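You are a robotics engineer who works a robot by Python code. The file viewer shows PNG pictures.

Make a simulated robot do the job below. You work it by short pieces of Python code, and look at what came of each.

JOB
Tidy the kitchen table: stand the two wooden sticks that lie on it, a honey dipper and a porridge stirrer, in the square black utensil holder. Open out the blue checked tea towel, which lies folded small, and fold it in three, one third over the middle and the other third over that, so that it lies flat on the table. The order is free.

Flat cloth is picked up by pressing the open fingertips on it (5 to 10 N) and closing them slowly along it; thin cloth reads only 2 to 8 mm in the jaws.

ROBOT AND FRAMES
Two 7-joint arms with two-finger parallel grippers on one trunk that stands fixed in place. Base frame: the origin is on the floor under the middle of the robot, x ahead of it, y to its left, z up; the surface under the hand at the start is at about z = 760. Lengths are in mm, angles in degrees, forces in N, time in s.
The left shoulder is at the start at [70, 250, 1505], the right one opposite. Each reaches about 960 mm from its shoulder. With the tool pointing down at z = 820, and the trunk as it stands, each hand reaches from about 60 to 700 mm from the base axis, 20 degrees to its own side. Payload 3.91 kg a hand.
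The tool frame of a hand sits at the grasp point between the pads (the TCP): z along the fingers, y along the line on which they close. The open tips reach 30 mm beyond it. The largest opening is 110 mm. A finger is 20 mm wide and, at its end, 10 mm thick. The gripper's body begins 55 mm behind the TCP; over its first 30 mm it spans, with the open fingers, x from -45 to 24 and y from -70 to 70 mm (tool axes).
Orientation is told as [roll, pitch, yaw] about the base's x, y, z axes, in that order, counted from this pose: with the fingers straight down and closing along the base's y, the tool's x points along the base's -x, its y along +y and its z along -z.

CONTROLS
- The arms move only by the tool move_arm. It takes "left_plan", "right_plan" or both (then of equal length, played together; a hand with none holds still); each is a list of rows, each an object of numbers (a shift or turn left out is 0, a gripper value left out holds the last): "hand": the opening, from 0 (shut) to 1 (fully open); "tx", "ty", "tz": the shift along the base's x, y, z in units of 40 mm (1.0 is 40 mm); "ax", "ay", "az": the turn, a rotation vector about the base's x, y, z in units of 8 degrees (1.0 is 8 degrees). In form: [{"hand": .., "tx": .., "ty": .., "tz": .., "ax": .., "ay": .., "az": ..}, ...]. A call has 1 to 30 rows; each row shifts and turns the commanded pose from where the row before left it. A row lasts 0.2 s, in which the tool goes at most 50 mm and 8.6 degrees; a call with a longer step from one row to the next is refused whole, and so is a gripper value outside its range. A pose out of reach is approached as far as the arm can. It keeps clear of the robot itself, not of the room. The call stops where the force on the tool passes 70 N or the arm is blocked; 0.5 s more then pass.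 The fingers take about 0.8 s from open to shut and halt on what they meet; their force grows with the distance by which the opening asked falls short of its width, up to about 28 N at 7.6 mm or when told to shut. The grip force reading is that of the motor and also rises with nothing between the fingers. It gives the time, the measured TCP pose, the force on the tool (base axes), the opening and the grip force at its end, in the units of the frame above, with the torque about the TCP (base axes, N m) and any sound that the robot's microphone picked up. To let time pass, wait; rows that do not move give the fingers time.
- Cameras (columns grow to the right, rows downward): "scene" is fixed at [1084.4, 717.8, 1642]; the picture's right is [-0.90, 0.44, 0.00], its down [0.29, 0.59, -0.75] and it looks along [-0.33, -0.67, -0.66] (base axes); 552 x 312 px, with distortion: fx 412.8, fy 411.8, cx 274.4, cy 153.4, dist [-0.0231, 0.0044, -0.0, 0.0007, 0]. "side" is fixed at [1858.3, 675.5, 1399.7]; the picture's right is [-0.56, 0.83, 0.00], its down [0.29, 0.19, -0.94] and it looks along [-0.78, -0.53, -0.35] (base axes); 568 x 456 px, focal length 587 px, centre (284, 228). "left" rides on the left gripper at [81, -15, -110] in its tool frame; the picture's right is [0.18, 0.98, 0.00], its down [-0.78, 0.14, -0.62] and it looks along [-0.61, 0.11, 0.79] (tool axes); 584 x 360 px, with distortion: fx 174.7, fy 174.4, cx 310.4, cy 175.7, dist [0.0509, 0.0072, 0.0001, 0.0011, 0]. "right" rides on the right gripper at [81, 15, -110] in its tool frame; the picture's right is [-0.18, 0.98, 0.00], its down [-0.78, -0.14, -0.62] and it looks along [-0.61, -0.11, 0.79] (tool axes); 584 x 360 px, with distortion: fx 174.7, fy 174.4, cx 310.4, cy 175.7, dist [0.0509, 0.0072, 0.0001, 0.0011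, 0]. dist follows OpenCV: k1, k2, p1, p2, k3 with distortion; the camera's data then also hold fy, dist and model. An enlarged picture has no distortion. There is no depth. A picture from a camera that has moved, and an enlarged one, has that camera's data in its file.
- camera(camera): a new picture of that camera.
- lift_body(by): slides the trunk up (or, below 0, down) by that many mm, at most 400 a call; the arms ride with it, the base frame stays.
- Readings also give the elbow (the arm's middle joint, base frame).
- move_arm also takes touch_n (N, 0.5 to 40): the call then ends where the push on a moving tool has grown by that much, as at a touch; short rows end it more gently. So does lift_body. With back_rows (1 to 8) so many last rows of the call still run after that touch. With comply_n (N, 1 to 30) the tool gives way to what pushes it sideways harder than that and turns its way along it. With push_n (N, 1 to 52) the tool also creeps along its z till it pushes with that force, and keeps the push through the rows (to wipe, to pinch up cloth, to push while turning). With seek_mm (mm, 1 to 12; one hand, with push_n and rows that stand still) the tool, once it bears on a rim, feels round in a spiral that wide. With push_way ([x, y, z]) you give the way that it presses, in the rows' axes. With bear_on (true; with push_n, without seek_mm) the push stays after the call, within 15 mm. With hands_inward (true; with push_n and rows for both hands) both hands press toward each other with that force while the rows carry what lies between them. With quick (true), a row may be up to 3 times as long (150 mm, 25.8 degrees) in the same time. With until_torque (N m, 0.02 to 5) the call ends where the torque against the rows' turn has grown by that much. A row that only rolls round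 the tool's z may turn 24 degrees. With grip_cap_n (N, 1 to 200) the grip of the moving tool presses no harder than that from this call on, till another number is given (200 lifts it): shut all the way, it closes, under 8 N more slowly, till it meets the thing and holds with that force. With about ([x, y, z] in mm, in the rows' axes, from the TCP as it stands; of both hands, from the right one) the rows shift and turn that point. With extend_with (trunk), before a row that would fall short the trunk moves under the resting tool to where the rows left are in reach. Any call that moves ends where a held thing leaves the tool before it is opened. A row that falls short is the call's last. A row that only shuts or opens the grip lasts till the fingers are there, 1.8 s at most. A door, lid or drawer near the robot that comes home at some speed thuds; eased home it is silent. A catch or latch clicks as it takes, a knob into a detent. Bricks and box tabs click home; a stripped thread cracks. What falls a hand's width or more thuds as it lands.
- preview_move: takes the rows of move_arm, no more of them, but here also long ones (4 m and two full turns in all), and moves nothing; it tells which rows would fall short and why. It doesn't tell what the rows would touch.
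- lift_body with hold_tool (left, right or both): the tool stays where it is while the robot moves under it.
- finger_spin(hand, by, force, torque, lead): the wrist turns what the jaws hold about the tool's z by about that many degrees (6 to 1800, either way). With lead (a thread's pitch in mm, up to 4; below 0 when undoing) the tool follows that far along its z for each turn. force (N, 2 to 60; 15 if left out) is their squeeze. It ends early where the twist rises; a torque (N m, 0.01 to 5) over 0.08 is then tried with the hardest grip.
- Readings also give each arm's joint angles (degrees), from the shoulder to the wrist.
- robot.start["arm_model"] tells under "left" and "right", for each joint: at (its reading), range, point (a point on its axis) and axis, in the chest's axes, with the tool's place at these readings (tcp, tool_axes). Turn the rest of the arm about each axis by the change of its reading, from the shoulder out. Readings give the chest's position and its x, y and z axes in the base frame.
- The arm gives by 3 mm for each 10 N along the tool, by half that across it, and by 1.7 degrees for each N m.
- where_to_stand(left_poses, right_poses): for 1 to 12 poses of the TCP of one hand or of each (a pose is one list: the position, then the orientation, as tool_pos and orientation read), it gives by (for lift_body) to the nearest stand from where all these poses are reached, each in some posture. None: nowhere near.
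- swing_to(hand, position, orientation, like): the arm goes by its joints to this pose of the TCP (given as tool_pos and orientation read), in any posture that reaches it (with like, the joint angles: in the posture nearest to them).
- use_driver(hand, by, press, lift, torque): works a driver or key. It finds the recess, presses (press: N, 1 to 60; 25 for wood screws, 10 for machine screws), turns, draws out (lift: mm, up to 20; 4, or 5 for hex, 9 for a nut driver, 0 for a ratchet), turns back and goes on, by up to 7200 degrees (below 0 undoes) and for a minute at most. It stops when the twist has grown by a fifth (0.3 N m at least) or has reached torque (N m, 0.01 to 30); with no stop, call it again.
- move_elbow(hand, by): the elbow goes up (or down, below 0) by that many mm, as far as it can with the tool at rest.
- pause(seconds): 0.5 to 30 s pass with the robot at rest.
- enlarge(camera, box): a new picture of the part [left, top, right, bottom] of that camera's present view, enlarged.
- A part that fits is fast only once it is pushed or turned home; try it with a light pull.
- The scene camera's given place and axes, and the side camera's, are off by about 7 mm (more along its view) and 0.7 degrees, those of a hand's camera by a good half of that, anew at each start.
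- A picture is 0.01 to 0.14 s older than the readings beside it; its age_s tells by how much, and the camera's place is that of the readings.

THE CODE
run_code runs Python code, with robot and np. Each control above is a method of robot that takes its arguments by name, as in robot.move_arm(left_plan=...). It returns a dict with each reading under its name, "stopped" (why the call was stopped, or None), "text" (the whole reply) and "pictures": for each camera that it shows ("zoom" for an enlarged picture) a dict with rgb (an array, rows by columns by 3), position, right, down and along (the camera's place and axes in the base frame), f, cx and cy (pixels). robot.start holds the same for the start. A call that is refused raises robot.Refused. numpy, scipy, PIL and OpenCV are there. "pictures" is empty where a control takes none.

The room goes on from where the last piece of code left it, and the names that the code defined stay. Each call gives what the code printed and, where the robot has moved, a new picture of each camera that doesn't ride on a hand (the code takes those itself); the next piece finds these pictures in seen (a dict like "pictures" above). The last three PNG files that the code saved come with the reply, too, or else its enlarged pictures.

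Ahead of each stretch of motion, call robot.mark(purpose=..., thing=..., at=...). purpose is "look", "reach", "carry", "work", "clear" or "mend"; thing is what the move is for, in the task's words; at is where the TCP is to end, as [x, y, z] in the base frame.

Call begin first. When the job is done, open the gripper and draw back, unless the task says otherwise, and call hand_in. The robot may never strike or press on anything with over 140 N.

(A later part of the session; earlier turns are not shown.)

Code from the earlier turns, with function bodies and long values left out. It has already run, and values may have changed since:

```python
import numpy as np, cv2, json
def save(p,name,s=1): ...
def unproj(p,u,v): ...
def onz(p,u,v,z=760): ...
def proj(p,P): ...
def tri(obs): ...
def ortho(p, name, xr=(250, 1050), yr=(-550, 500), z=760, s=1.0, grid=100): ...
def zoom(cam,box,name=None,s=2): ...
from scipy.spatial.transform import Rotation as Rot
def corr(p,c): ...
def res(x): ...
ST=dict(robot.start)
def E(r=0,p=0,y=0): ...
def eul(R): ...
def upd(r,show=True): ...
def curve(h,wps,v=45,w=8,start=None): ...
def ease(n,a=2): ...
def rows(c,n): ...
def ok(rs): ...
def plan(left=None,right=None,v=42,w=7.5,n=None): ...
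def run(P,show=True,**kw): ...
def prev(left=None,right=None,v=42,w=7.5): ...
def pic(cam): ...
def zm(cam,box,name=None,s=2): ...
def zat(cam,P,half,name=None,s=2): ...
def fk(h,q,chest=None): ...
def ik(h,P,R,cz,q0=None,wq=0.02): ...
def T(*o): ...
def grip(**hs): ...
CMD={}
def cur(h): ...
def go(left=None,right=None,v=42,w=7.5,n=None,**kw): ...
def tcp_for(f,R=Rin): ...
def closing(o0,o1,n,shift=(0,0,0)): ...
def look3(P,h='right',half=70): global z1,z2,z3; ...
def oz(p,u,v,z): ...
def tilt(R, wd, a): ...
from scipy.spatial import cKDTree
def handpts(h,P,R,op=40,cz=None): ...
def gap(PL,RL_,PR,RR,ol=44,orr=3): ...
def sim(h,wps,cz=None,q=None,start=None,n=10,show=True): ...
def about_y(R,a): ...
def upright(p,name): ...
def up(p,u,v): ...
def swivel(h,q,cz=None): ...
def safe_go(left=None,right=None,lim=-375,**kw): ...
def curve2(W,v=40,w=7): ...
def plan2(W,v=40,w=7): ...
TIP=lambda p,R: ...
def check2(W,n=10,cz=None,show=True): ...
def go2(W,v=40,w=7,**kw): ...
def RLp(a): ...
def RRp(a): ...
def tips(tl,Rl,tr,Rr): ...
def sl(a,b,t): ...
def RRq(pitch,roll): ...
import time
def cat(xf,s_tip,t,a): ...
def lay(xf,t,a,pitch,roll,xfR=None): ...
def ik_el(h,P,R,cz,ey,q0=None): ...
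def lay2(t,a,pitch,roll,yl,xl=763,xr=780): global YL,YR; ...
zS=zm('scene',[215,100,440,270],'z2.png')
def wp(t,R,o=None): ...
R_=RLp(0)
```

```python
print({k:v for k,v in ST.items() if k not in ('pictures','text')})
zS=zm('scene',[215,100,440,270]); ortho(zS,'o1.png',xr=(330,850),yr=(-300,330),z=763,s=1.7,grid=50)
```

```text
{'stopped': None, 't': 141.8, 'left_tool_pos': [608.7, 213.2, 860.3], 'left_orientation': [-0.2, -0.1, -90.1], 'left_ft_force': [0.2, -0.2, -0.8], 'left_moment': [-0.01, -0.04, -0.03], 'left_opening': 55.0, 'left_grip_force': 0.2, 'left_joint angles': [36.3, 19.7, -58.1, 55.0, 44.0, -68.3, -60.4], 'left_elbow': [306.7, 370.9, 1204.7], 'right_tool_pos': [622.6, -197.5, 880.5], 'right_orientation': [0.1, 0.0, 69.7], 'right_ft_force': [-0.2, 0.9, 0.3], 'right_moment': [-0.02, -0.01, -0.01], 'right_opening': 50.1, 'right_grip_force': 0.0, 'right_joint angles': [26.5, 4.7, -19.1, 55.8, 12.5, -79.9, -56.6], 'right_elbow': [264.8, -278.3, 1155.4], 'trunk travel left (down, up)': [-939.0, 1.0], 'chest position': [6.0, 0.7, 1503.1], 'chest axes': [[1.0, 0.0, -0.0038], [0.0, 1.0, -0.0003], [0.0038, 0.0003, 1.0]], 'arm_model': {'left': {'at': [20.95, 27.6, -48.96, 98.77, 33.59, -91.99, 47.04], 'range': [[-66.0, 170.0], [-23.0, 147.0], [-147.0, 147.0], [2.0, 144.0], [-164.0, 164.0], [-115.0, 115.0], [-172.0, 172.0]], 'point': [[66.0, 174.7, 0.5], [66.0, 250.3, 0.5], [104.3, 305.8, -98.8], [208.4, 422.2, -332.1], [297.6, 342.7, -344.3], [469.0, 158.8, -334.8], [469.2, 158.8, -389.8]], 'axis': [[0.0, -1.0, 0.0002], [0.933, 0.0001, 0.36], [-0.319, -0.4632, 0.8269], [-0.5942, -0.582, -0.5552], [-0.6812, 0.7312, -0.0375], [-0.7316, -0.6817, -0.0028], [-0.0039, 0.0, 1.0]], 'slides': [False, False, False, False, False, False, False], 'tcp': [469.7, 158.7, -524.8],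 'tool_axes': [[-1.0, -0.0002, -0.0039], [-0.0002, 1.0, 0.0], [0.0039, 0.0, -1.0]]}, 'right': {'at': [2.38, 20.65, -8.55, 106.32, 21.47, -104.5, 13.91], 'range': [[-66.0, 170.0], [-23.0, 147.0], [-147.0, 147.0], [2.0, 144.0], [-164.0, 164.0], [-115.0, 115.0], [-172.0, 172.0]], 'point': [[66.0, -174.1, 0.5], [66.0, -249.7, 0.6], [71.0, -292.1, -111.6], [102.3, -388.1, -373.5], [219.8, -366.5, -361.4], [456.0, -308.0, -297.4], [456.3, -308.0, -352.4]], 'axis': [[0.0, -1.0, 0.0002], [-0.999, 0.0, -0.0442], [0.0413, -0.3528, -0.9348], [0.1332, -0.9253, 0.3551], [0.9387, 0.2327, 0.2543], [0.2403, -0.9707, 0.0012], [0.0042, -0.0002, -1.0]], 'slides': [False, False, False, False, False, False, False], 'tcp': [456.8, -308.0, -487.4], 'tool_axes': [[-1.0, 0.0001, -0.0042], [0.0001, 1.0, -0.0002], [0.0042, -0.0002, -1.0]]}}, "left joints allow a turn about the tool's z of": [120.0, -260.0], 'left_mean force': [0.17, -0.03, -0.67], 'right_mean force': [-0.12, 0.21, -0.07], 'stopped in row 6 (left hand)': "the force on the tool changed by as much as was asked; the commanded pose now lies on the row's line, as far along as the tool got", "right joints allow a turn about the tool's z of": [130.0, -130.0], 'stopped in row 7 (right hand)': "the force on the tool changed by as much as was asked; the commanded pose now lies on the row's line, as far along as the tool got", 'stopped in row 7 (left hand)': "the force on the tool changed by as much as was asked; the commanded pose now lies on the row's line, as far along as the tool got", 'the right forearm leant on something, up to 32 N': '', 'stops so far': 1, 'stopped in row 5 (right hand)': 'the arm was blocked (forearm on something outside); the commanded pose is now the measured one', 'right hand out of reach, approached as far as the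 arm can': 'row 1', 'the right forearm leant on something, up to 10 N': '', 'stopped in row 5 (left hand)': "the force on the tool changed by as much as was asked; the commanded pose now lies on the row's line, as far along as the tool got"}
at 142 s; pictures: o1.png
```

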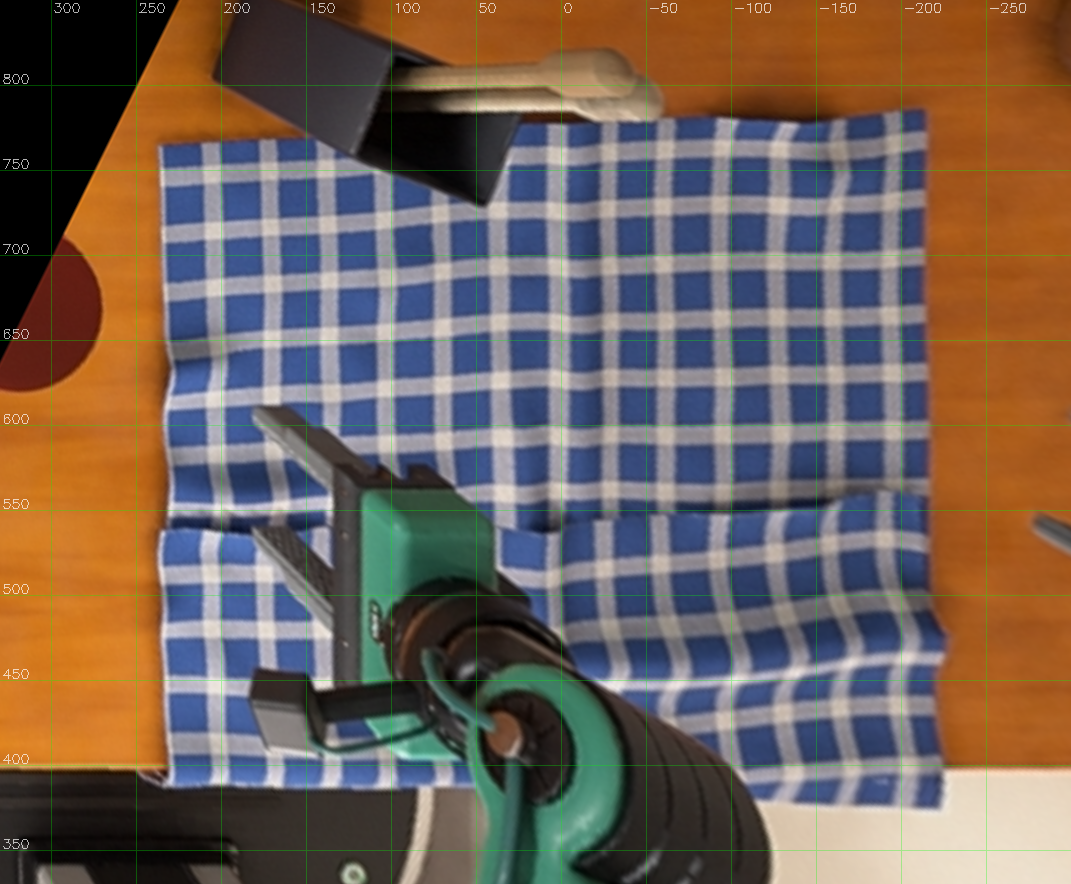

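```python
a=pic('scene'); b=pic('side')
save(a,'a.png'); save(b,'b.png')
zat('side',[560,0,760],330,'c.png')
```

```text
at 142 s; pictures: a.png, b.png, c.png
```

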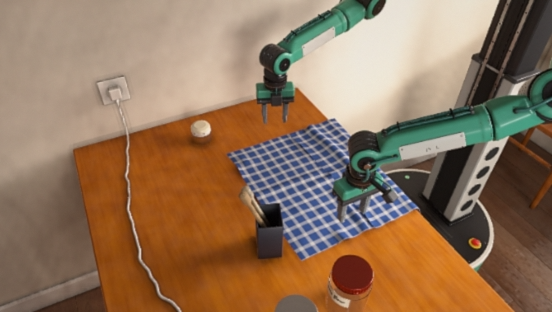

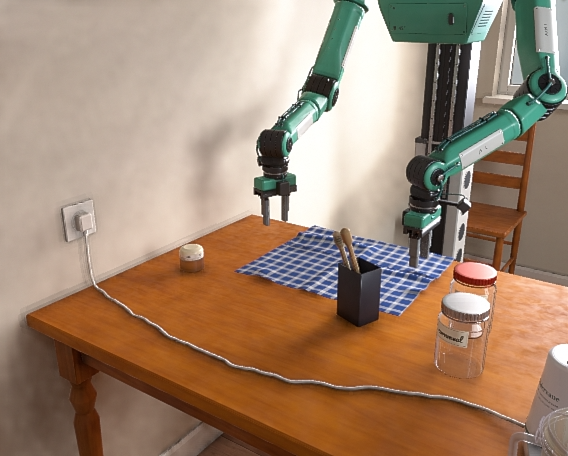

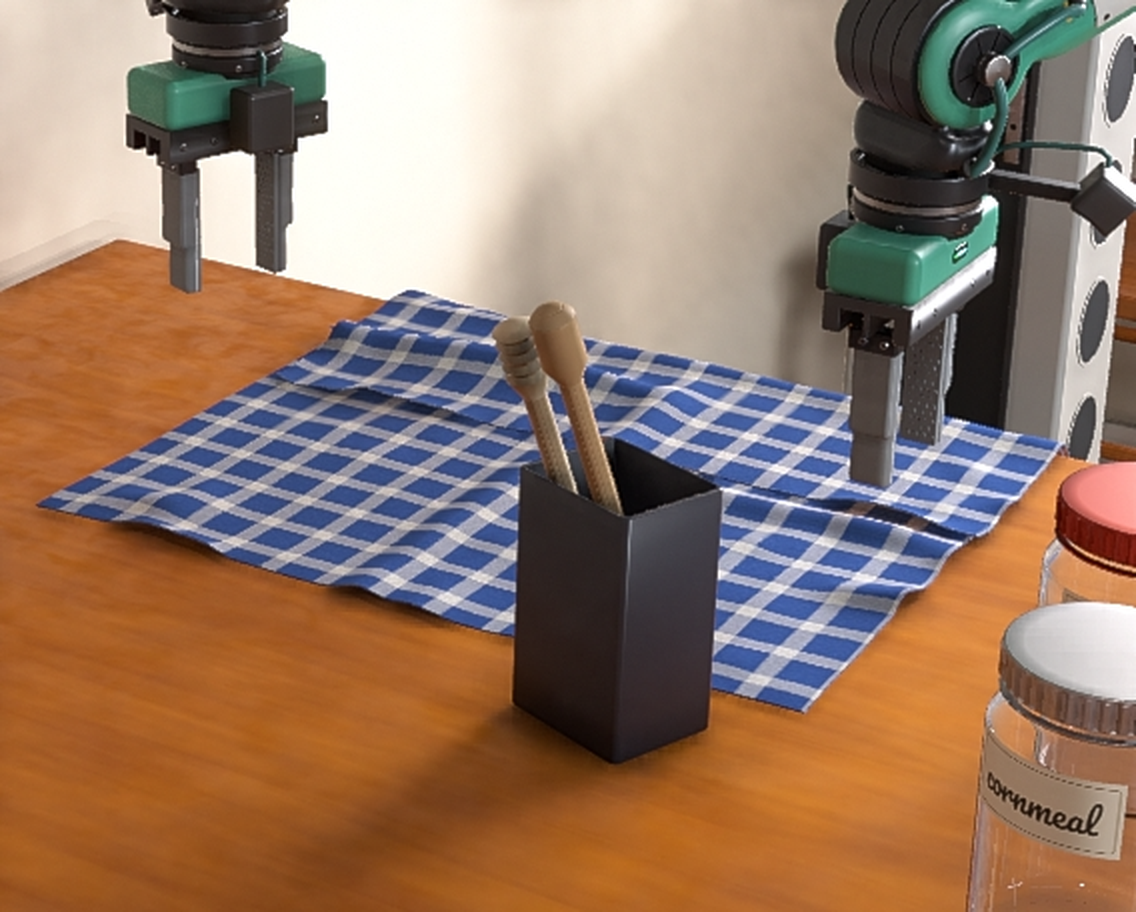

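```python
print(robot.where_to_stand(left_poses=[[739,209,788,0,0,0]],right_poses=[[771,-188,788,0,0,-0]]))
def chain(cz, seq, q0=None, start=None, n=6, show=True):
    q={h:np.array((q0 or {}).get(h,ST[h+'_joint angles']),float) for h in('left','right')}
    prevp=start or {h:cur(h)[:2] for h in q}
    for (pl,Rl,pr,Rr_) in seq:
        tg={'left':(np.array(pl,float),Rl),'right':(np.array(pr,float),Rr_)}
        worst=0; out={}
        for h in q:
            for t in np.linspace(0,1,n+1)[1:]:
                p=prevp[h][0]*(1-t)+tg[h][0]*t; R=Rot.from_rotvec((tg[h][1]*prevp[h][1].inv()).as_rotvec()*t)*prevp[h][1]
                q[h],e,el=ik(h,p,R,cz,q[h]); 
                if h=='right': worst=min(worst,el[1])
            out[h]=(q[h].astype(int),e,el)
        prevp=tg
        if show: print('L',TIP(*tg['left']).round(),*out['left'],'| R',*out['right'],'min',worst)
    return q,prevp
def trunk_sim(cz0,cz1,q0=None,pose=None):
    q={h:np.array((q0 or {}).get(h,ST[h+'_joint angles']),float) for h in('left','right')}
    pose=pose or {h:cur(h)[:2] for h in q}
    for cz in np.linspace(cz0,cz1,8)[1:]:
        o={}
        for h in q: q[h],e,el=ik(h,pose[h][0],pose[h][1],cz,q[h]); o[h]=(q[h].astype(int),e,el)
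    print('trunk',cz1,o); return q
for cz in (1280,1240):
    q=trunk_sim(1505,cz)
    P=lambda a:E(0,-a,0)
    seq=[([739,209,830],E(),[771,-188,830],E()),([739,209,790],E(),[771,-188,790],E()),
         tips([745,225,860],P(25),[775,-205,860],P(25)),tips([770,225,930],P(45),[800,-205,930],P(45)),
         tips([620,225,930],P(60),[650,-205,930],P(60)),tips([520,225,870],P(70),[550,-205,870],P(70)),tips([435,225,785],P(80),[455,-205,785],P(80))]
    chain(cz,seq,q)
```

```text
{'stopped': None, 'text': 'by: -500.0', 'by': -500.0, 'pictures': {}}
trunk 1280 {'left': (array([ 43,  31, -53,  86,  51, -94, -49]), 0.0, array([ 319.,  443., 1034.])), 'right': (array([  30,    9,  -18,   86,   18, -112,  -51]), 0.0, array([ 287., -306.,  949.]))}
L [739. 209. 800.] [ 51  12 -40  48  37 -88  19] 0.0 [ 386.  320. 1046.] | R [ 54  -3  -6  32   3 -86   6] 0.0 [ 405. -225. 1063.] min -287.0
L [739. 209. 760.] [ 51  10 -40  41  36 -83  17] 0.0 [ 387.  305. 1042.] | R [ 57  -4  -6  19   3 -77   6] 0.0 [ 417. -222. 1084.] min -225.0
L [745. 225. 860.] [ 40  22 -38  78  28 -79  29] 0.0 [ 325.  391. 1006.] | R [ 37  -1  -6  70   1 -82   6] 0.0 [ 324. -243.  972.] min -243.0
L [770. 225. 930.] [ 38  25 -37  89  17 -68  35] 0.0 [ 306.  412. 1000.] | R [ 32  -1  -6  82  -2 -69   6] 0.0 [ 300. -242.  954.] min -244.0
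L [620. 225. 930.] [ 13  35 -34 118  -6 -62  50] 0.0 [162. 468. 957.] | R [  5  -1  -6 113  -7 -58   6] 0.0 [ 125. -241.  884.] min -244.0
L [520. 225. 870.] [-10  34 -32 121 -36 -47  65] 0.0 [ 30. 464. 943.] | R [-16  -2  -6 117 -12 -32   9] 0.0 [ -22. -236.  891.] min -241.0
L [435. 225. 785.] [-24  29 -31 109 -86 -37 105] 0.0 [-61. 433. 949.] | R [-31  -7  -1 107 -16   4  10] 0.0 [-117. -204.  929.] min -233.0
trunk 1240 {'left': (array([ 46,  32, -53,  90,  54, -98, -47]), 0.0, array([ 328.,  451., 1009.])), 'right': (array([  37,   19,  -31,   89,   35, -112,  -39]), 0.0, array([ 314., -367.,  947.]))}
L [739. 209. 800.] [ 53  14 -41  53  39 -93  22] 0.0 [ 390.  334. 1015.] | R [ 55   2 -21  40  18 -92  12] 0.0 [ 407. -257. 1025.] min -349.0
L [739. 209. 760.] [ 51  12 -41  48  38 -88  20] 0.0 [ 387.  322. 1008.] | R [ 55   1 -21  32  18 -86  10] 0.0 [ 408. -248. 1028.] min -255.0
L [745. 225. 860.] [ 43  24 -39  81  30 -83  30] 0.0 [335. 401. 982.] | R [ 40   9 -20  74  13 -86  16] 0.0 [ 341. -304.  952.] min -304.0
L [770. 225. 930.] [ 41  27 -37  91  19 -72  35] 0.0 [319. 421. 977.] | R [ 37  11 -20  84   8 -74  19] 0.0 [ 323. -318.  939.] min -318.0
L [620. 225. 930.] [ 18  37 -36 121  -2 -68  50] 0.0 [184. 482. 934.] | R [ 12  17 -20 116  -4 -67  27] 0.0 [ 169. -358.  868.] min -358.0
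L [520. 225. 870.] [ -5  39 -36 126 -32 -54  66] 0.0 [ 59. 493. 922.] | R [-11  16 -18 123 -23 -44  36] 0.0 [  15. -354.  858.] min -361.0
L [435. 225. 785.] [-22  35 -36 116 -76 -43  98] 0.0 [-40. 471. 924.] | R [-32  -4  -4 114 -48  -3  43] 0.0 [-125. -221.  892.] min -345.0
at 142 s; pictures: scene, side
```

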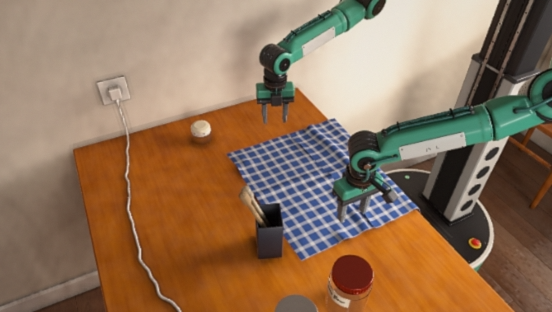

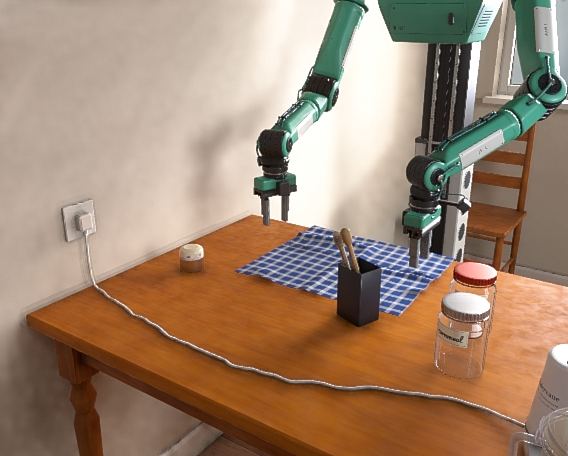

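```python
for x in (740,750,760,765,771):
    print(x, robot.where_to_stand(right_poses=[[x,-188,790,0,0,0]])['by'], robot.where_to_stand(right_poses=[[x-2.6,-188,790,0,-5,0]])['by'], robot.where_to_stand(left_poses=[[x,209,790,0,0,0]])['by'])
def longrow(h,P,R):
    p,R0_=cur(h)[:2]; d=(np.array(P)-p)/40; a=np.degrees((R*R0_.inv()).as_rotvec())/8
    return dict(tx=d[0],ty=d[1],tz=d[2],ax=a[0],ay=a[1],az=a[2])
for dz in (200,225,250,280):
    for tl in (0,5):
        print(dz,tl,robot.preview_move(right_plan=[longrow('right',[771-tl*.52,-188,790+dz],E(0,-tl,0))])['text'])
    print(dz,'L',robot.preview_move(left_plan=[longrow('left',[739,209,790+dz],E())])['text'])
```

```text
740 -500.0 -500.0 -500.0
750 -500.0 -500.0 -500.0
760 -500.0 -500.0 -500.0
765 -500.0 -500.0 -500.0
771 -500.0 -500.0 -500.0
200 0 right hand would fall short: row 1 (row 1: joint 4 at its end (1 is at the shoulder); short by 7.0 mm and 2.0 degrees; the last pose is in reach with the trunk moved by -50.0 mm; with extend_with the robot looks for a place from which the rows are in reach)
200 5 every row is in reach
200 L every row is in reach
225 0 every row is in reach
225 5 every row is in reach
225 L every row is in reach
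250 0 every row is in reach
250 5 every row is in reach
250 L every row is in reach
280 0 every row is in reach
280 5 every row is in reach
280 L every row is in reach
at 142 s; pictures: scene, side
```

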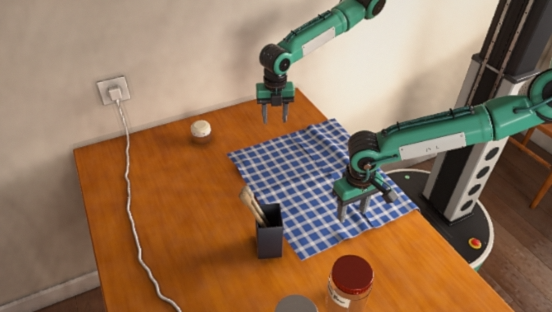

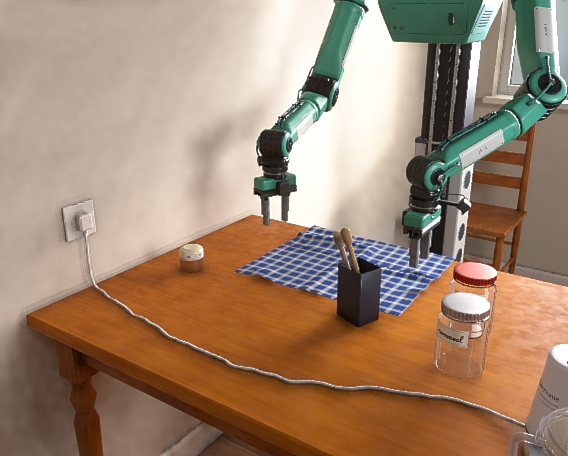

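```python
zc=zm('side',[440,100,568,280],'c.png'); zd=zm('scene',[420,40,552,220],'d.png')
# chair: rays to seat height and floor
def hit(p,u,v,z):
    d=np.array(p['along'])+(u-p['cx'])/p['f']*np.array(p['right'])+(v-p['cy'])/p['f']*np.array(p['down']); o=np.array(p['position']); return (o+d*(z-o[2])/d[2]).round()
b=pic('side')
for u,v in[(490,228),(524,215),(470,205)]: print(hit(b,u,v,450))
robot.mark(purpose='reach',thing='blue checked tea towel',at=[739,209,792])
r=robot.lift_body(by=-230,hold_tool='both'); upd(r,True)
print(r['text'])
```

```text
[-766.   25.  450.]
[-1040.   109.   450.]
[-1049.  -159.   450.]
t 145.8 stopped: None
  left [608.4, 213.4, 861.3] [-0.1, -0.1, -90.1] F [0.1, 0.6, -0.7] open 55.0 gf 0.1 elb [321.1, 446.4, 1028.2]
  right [621.8, -196.9, 880.1] [0.1, 0.0, 69.7] F [-0.8, 0.5, 0.4] open 50.1 gf 0.1 elb [285.2, -294.5, 943.5]
   ['stops so far: 1']
t: 145.8
left_tool_pos: [608.4, 213.4, 861.3]
left_orientation: [-0.1, -0.1, -90.1]
left_ft_force: [0.1, 0.6, -0.7]
left_moment: [0.02, 0.03, 0.01]
left_opening: 55.0
left_grip_force: 0.1
left_joint angles: [43.7, 31.9, -53.0, 88.4, 51.7, -95.3, -48.3]
left_elbow: [321.1, 446.4, 1028.2]
right_tool_pos: [621.8, -196.9, 880.1]
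right_orientation: [0.1, 0.0, 69.7]
right_ft_force: [-0.8, 0.5, 0.4]
right_moment: [0.0, -0.02, 0.01]
right_opening: 50.1
right_grip_force: 0.1
right_joint angles: [30.2, 7.4, -16.4, 87.0, 15.7, -113.7, -52.4]
right_elbow: [285.2, -294.5, 943.5]
trunk travel left (down, up): [-709.0, 231.0]
chest position: [4.9, 0.4, 1274.2]
chest axes: [[1.0, 0.0, -0.004], [0.0, 1.0, -0.0004], [0.004, 0.0004, 1.0]]
stops so far: 1
at 146 s; pictures: scene, side, c.png, d.png
```

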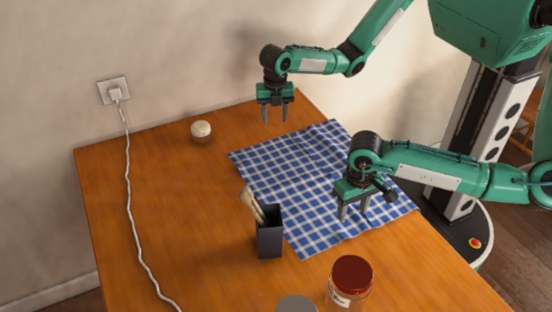

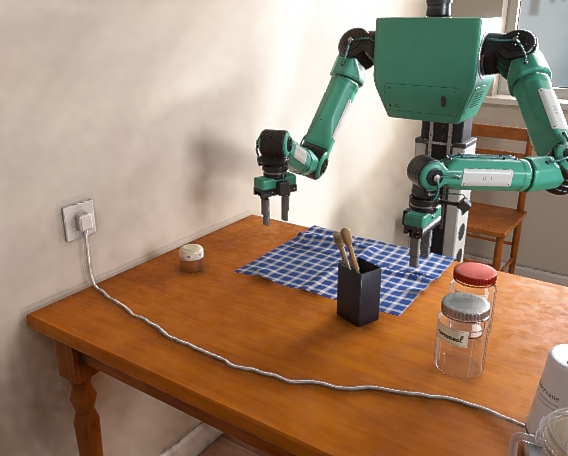

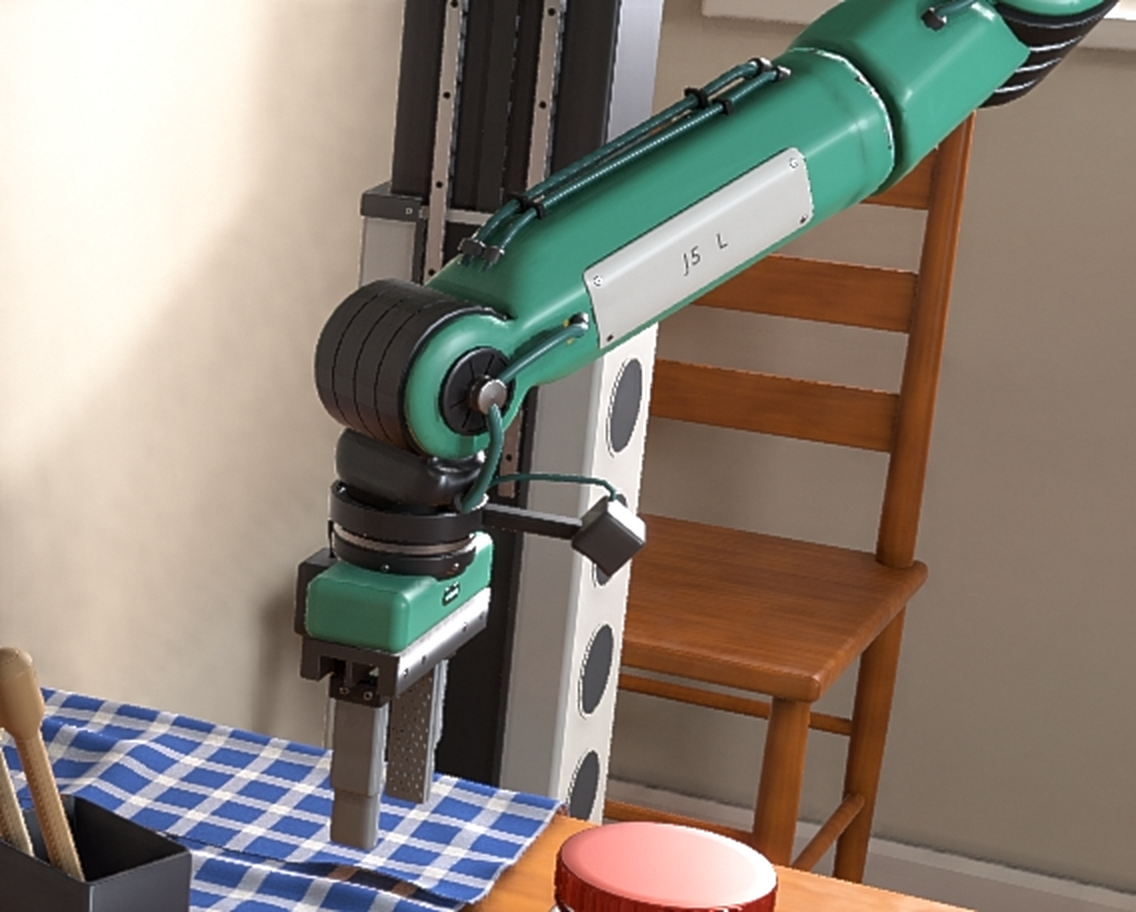

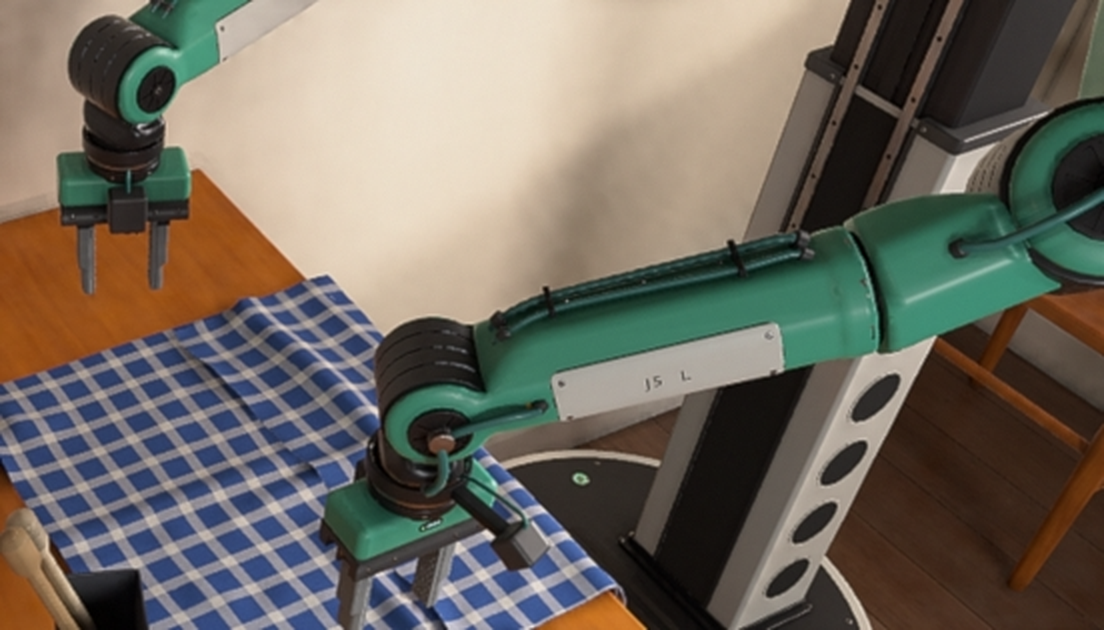

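```python
CMD.clear()
Lw=[([672,209,848],E(0,0,-25),0.38),([724,206,822],E(),36/110)]
Rw=[([715,-188,850],E(0,-2,20),0.38),([766,-184,818],E(0,-2,0),36/110)]
o=sim('right',Rw,n=7); o=sim('left',Lw,n=7)
# clearance of left hand from holder along the way
HC=np.array([(832,117),(777,137),(801,205),(857,184)],float)
def holder_pts():
    P=[]
    for i in range(4):
        a,b=HC[i],HC[(i+1)%4]
        for t in np.linspace(0,1,25):
            for z in np.linspace(760,884,32): P.append([*(a*(1-t)+b*t),z])
    return np.array(P)
HT=cKDTree(holder_pts())
c=curve('left',Lw)
print([round(HT.query(handpts('left',*c['f'](t)[:2],40))[0].min()) for t in np.linspace(0,c['S'],8)])
for x in (735,738,741): print(x,round(HT.query(handpts('left',[x,206,790],E(),36))[0].min()),round(HT.query(handpts('left',[x,193,790],E(),2))[0].min()),round(HT.query(handpts('left',[x,193,790],E(0,-2,0),2))[0].min()))
robot.mark(purpose='reach',thing='blue checked tea towel',at=[737,206,792])
r=safe_go(left=Lw,right=Rw,v=32,w=7.5)
pl=pic('left'); pr=pic('right')
save(pl,'a.png'); save(pr,'b.png'); zat('side',[770,170,830],130,'c.png')
```

```text
r [ 640. -195.  878.] [  32.    5.  -14.   82.   13. -112.  -44.] 0.0 [ 297. -278.  947.]
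   r [ 660. -193.  872.] [  34.    2.  -12.   77.   10. -109.  -35.] 0.0 [ 309. -263.  954.]
   r [ 683. -191.  863.] [  36.    0.   -9.   71.    7. -105.  -26.] 0.0 [ 323. -248.  965.]
   r [ 708. -189.  853.] [  39.   -2.   -7.   63.    4. -101.  -16.] 0.0 [ 339. -235.  980.]
   r [ 735. -186.  839.] [ 44.  -3.  -5.  53.   1. -95.  -6.] 0.0 [ 361. -225. 1001.]
   r [ 766. -184.  818.] [ 51.  -4.  -3.  37.  -1. -86.   5.] 0.0 [ 392. -218. 1039.]
   l [615. 213. 861.] [ 43.  30. -51.  86.  50. -96. -36.] 0.0 [ 321.  436. 1024.]
   l [628. 212. 858.] [ 43.  28. -48.  83.  48. -97. -23.] 0.0 [ 325.  423. 1019.]
   l [645. 211. 855.] [ 43.  25. -46.  79.  45. -97. -11.] 0.0 [ 331.  406. 1015.]
   l [665. 209. 850.] [ 44.  22. -44.  73.  42. -96.   1.] 0.0 [ 340.  386. 1013.]
   l [690. 208. 841.] [ 45.  18. -42.  66.  40. -95.  12.] 0.0 [ 353.  363. 1016.]
   l [724. 206. 822.] [ 49.  13. -40.  53.  37. -90.  21.] 0.0 [ 375.  330. 1028.]
[115, 111, 107, 102, 92, 77, 53, 21]
735 11 6 8
738 8 4 6
741 5 1 3
sim elbow y min -283.0 end [ 51.  -5.  -2.  37.  -1. -86.   5.] [ 392. -217. 1039.] err 0.0
t 149.6 stopped: None
  left [724.5, 206.8, 820.9] [0.1, 0.1, 0.2] F [-0.6, 0.6, 0.7] open 36.4 gf 0.1 elb [372.7, 332.1, 1020.3]
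  right [768.3, -183.7, 817.3] [-0.2, -1.8, 0.1] F [0.3, 0.6, 0.4] open 36.1 gf 0.0 elb [390.6, -216.7, 1035.4]
   ["left joints allow a turn about the tool's z of: [200.0, -180.0]", "right joints allow a turn about the tool's z of: [180.0, -190.0]", 'stops so far: 1']
at 150 s; pictures: scene, side, a.png, b.png, c.png
```

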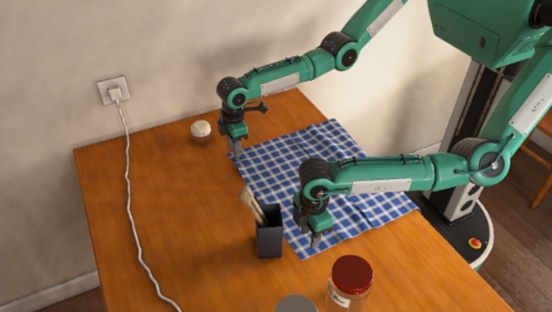

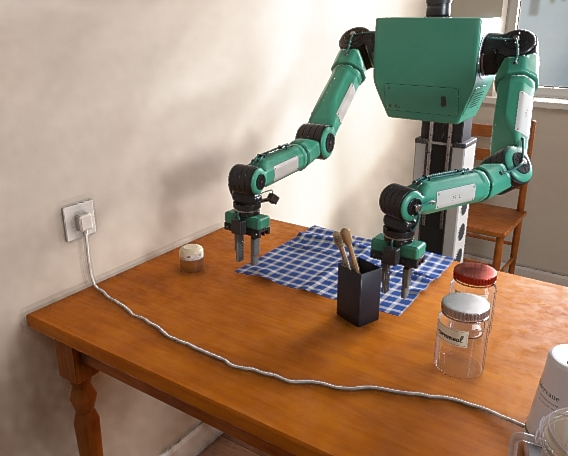

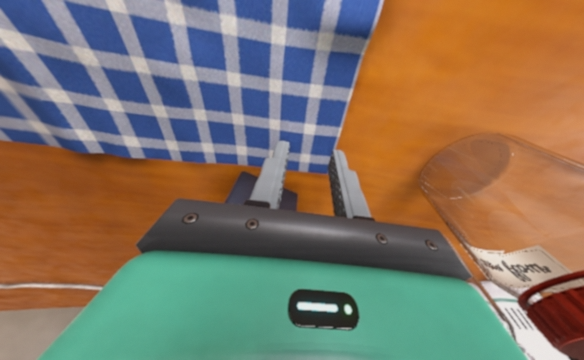

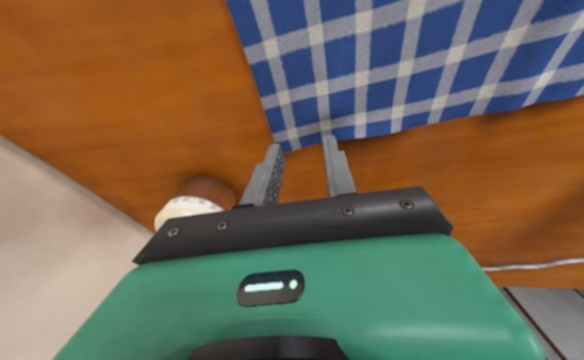

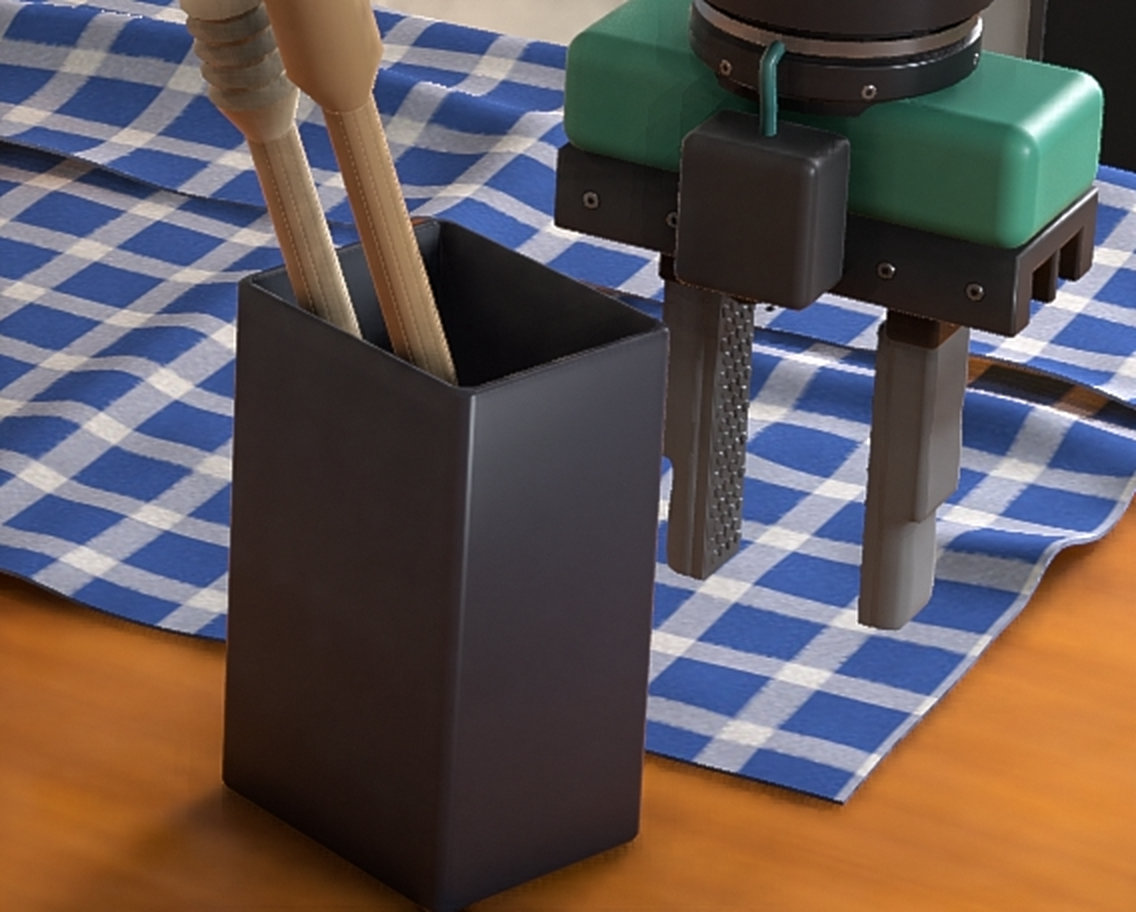

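```python
zl=zat('left',[750,190,760],110,None); zr=zat('right',[770,-190,760],110,None)
ortho(zl,'a.png',xr=(690,830),yr=(100,270),z=761,s=5,grid=10)
ortho(zr,'b.png',xr=(710,820),yr=(-250,-110),z=761,s=5,grid=10)
zq=zat('scene',[770,170,850],110,'c.png')
```

```text
at 150 s; pictures: a.png, b.png, c.png
```

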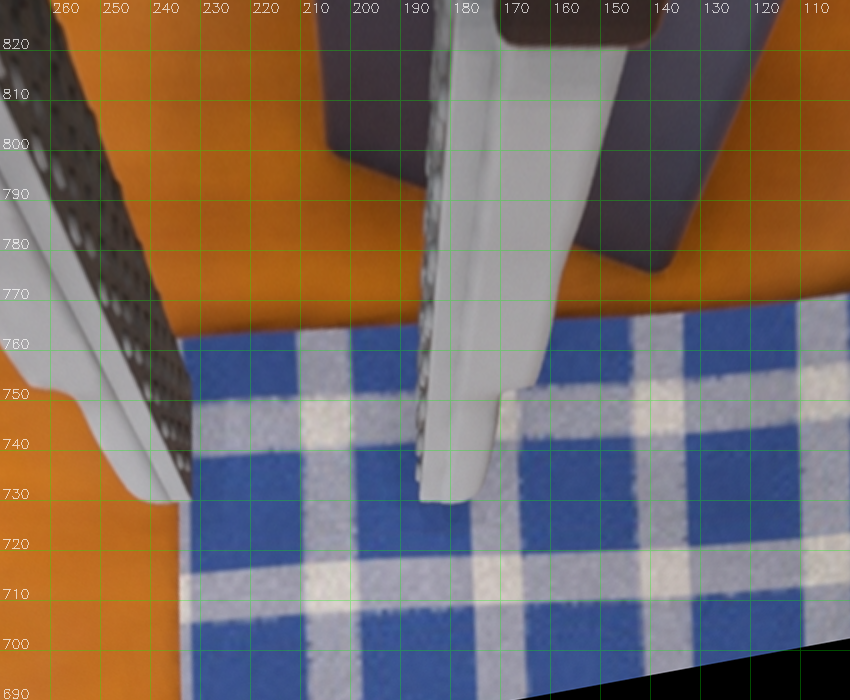

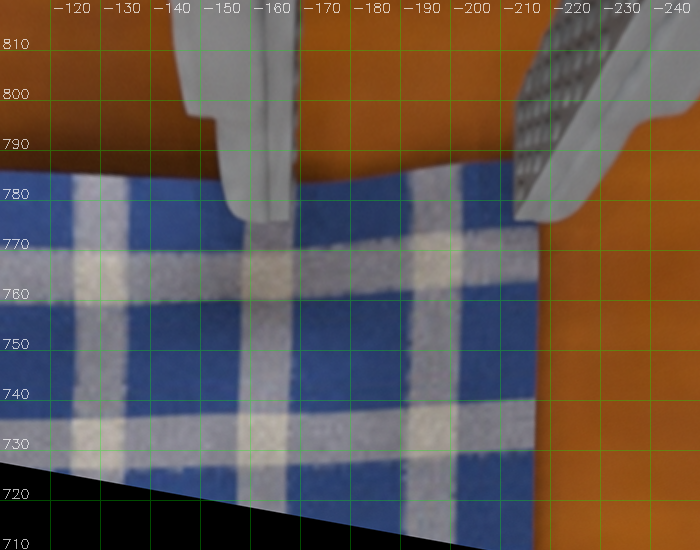

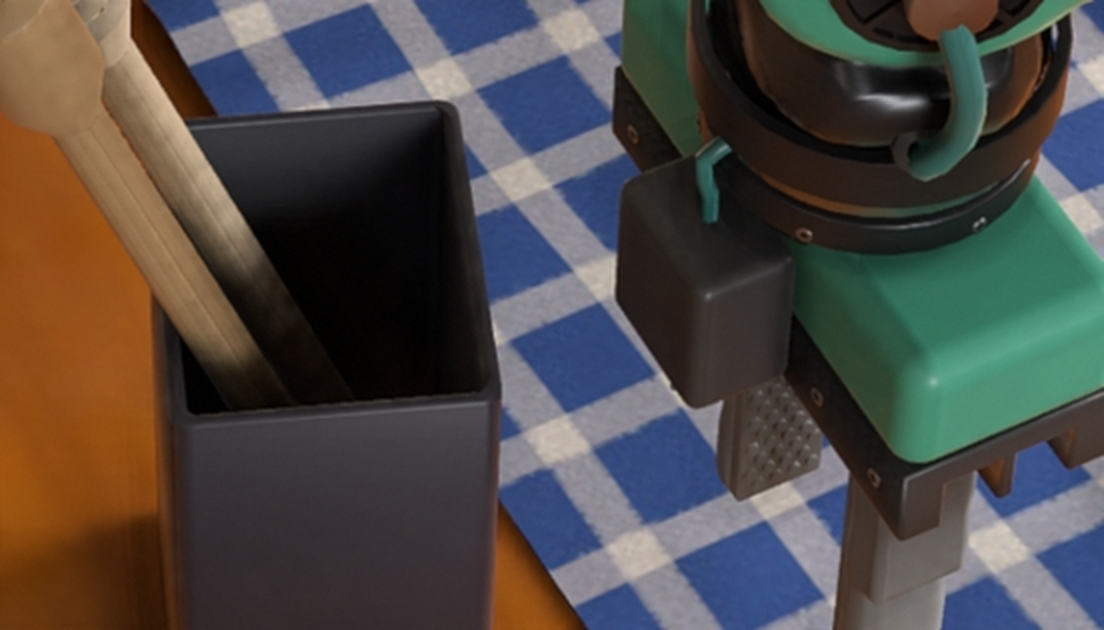

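```python
robot.mark(purpose='reach',thing='blue checked tea towel',at=[737,204,792])
r=go(left=[([735,204.5,802],E(),None),([737,204,791],E(),None)],right=[([771,-186.5,802],E(0,-2,0),None),([771.5,-187,791],E(0,-2,0),None)],v=5,touch_n=3)
print(r['text'][-600:])
zl=zat('left',[745,200,760],70,'a.png'); zr=zat('right',[772,-190,760],70,'b.png'); zq=zat('scene',[770,170,850],110,'c.png')
```

```text
t 152.2 stopped: stopped in row 9 (left hand): the force on the tool changed by as much as was asked; the commanded pose now lies on the row's line, as far along as the tool got
  left [739.2, 202.9, 791.2] [0.1, 0.1, 0.2] F [0.4, 0.1, 1.1] open 36.2 gf 0.0 elb [383.0, 308.4, 1029.6]
  right [774.1, -187.3, 793.8] [-0.2, -1.8, 0.1] F [-0.4, -0.2, -0.5] open 36.1 gf 0.0 elb [399.6, -217.1, 1046.0]
   ["left joints allow a turn about the tool's z of: [200.0, -170.0]", "right joints allow a turn about the tool's z of: [170.0, -180.0]", 'stops so far: 1', "stopped in row 9 (left hand): the force on the tool changed by as much as was asked; the commanded pose now lies on the row's line, as far along as the tool got"]
opening: 36.1
right_grip_force: 0.0
right_joint angles: [52.3, -4.4, -1.9, 31.2, -1.6, -81.6, 4.8]
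right_elbow: [399.6, -217.1, 1046.0]
left joints allow a turn about the tool's z of: [200.0, -170.0]
right joints allow a turn about the tool's z of: [170.0, -180.0]
trunk travel left (down, up): [-710.0, 230.0]
chest position: [5.6, 0.4, 1276.1]
chest axes: [[1.0, 0.0, -0.0047], [0.0, 1.0, -0.0002], [0.0047, 0.0002, 1.0]]
stops so far: 1
stopped in row 9 (left hand): the force on the tool changed by as much as was asked; the commanded pose now lies on the row's line, as far along as the tool got
at 152 s; pictures: scene, side, a.png, b.png, c.png
```

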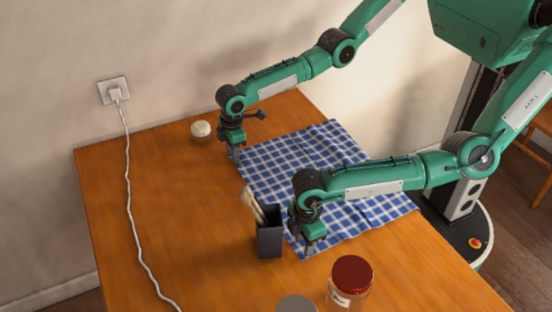

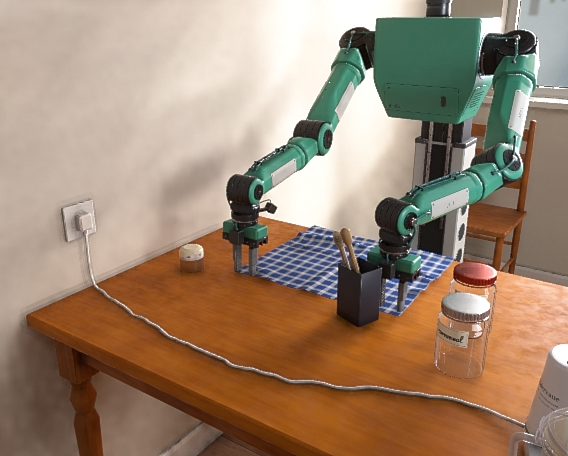

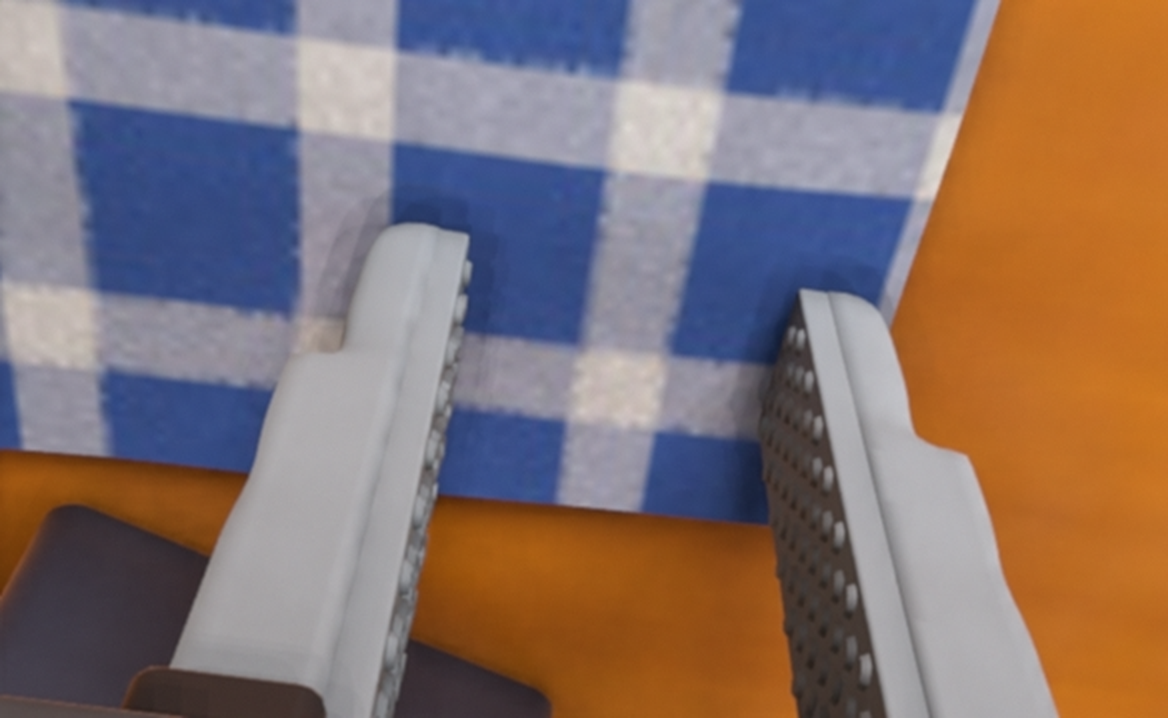

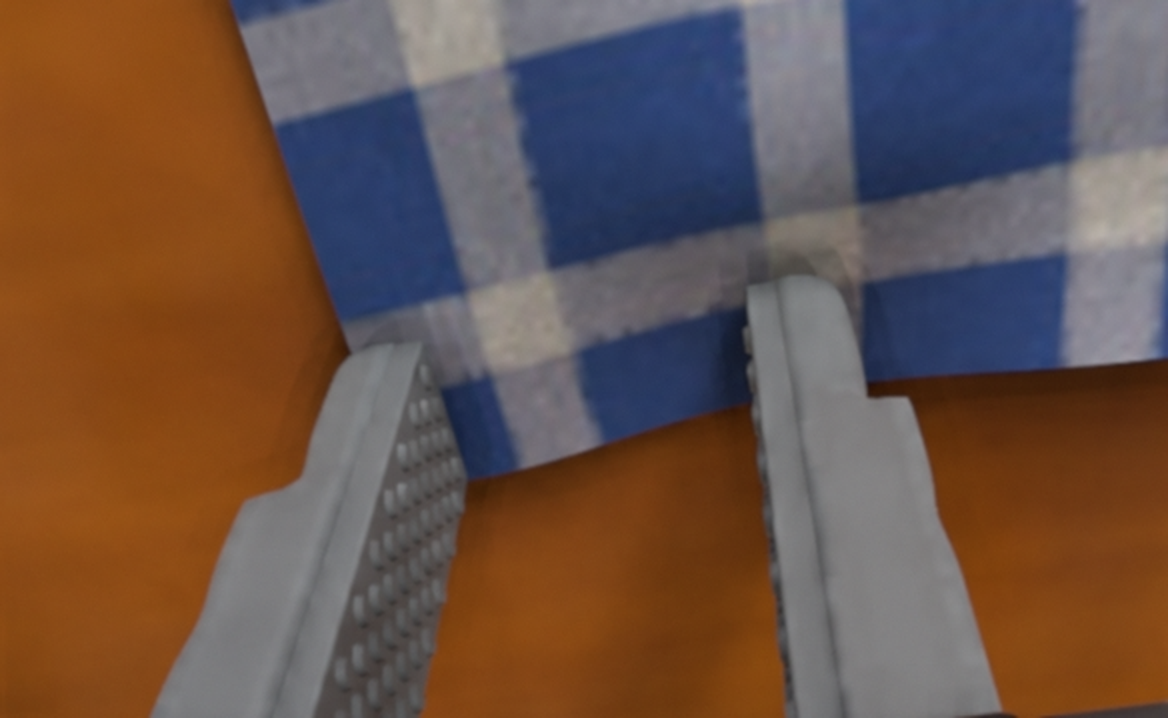

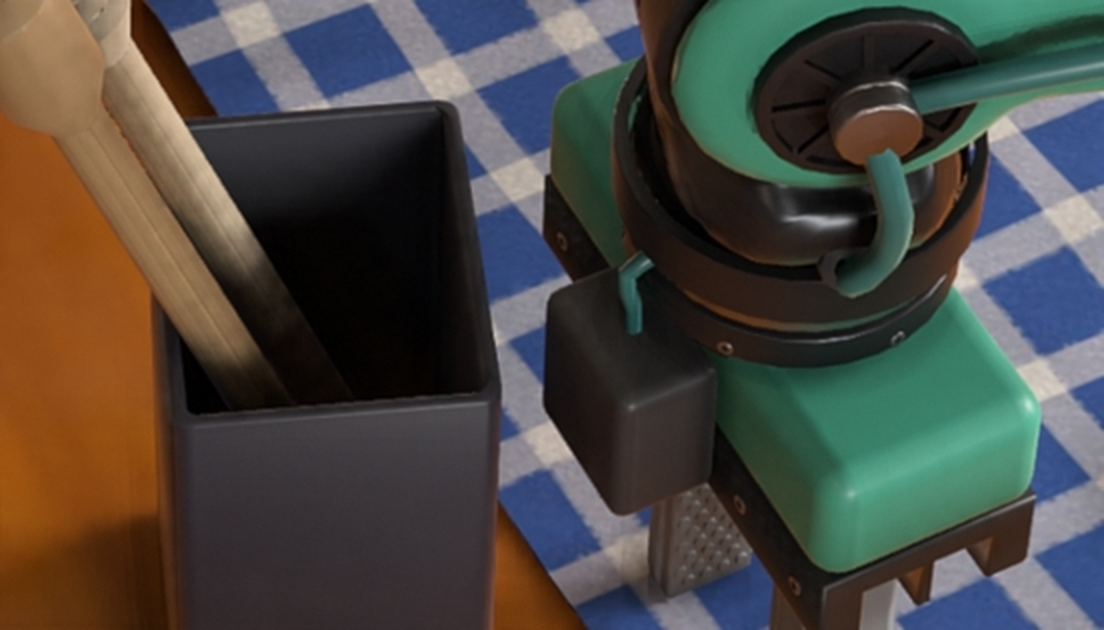

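```python
robot.mark(purpose='work',thing='blue checked tea towel',at=[738,199,791])
r=run({'left_plan':[dict(),dict()]+closing(36,0,9,(-1.5,-4,0)),'right_plan':[dict(),dict()]+closing(36,0,9,(0,20,0))},push_n=4.5)
CMD.clear()
zl=zat('left',[740,200,760],70,'a.png'); zr=zat('right',[772,-170,760],70,'b.png'); zq=zat('side',[760,0,790],280,'c.png')
```

```text
t 155.0 stopped: None
  left [735.6, 200.0, 791.2] [0.1, -0.3, 0.0] F [-0.5, 1.3, 5.1] open 2.5 gf 14.7 elb [380.7, 306.3, 1027.9]
  right [775.3, -169.5, 792.6] [-0.2, -2.1, -0.1] F [0.7, -1.2, 5.0] open 1.6 gf 27.4 elb [401.7, -210.2, 1053.0]
   ["left joints allow a turn about the tool's z of: [200.0, -170.0]", "right joints allow a turn about the tool's z of: [170.0, -180.0]", 'stops so far: 1']
at 155 s; pictures: scene, side, a.png, b.png, c.png
```

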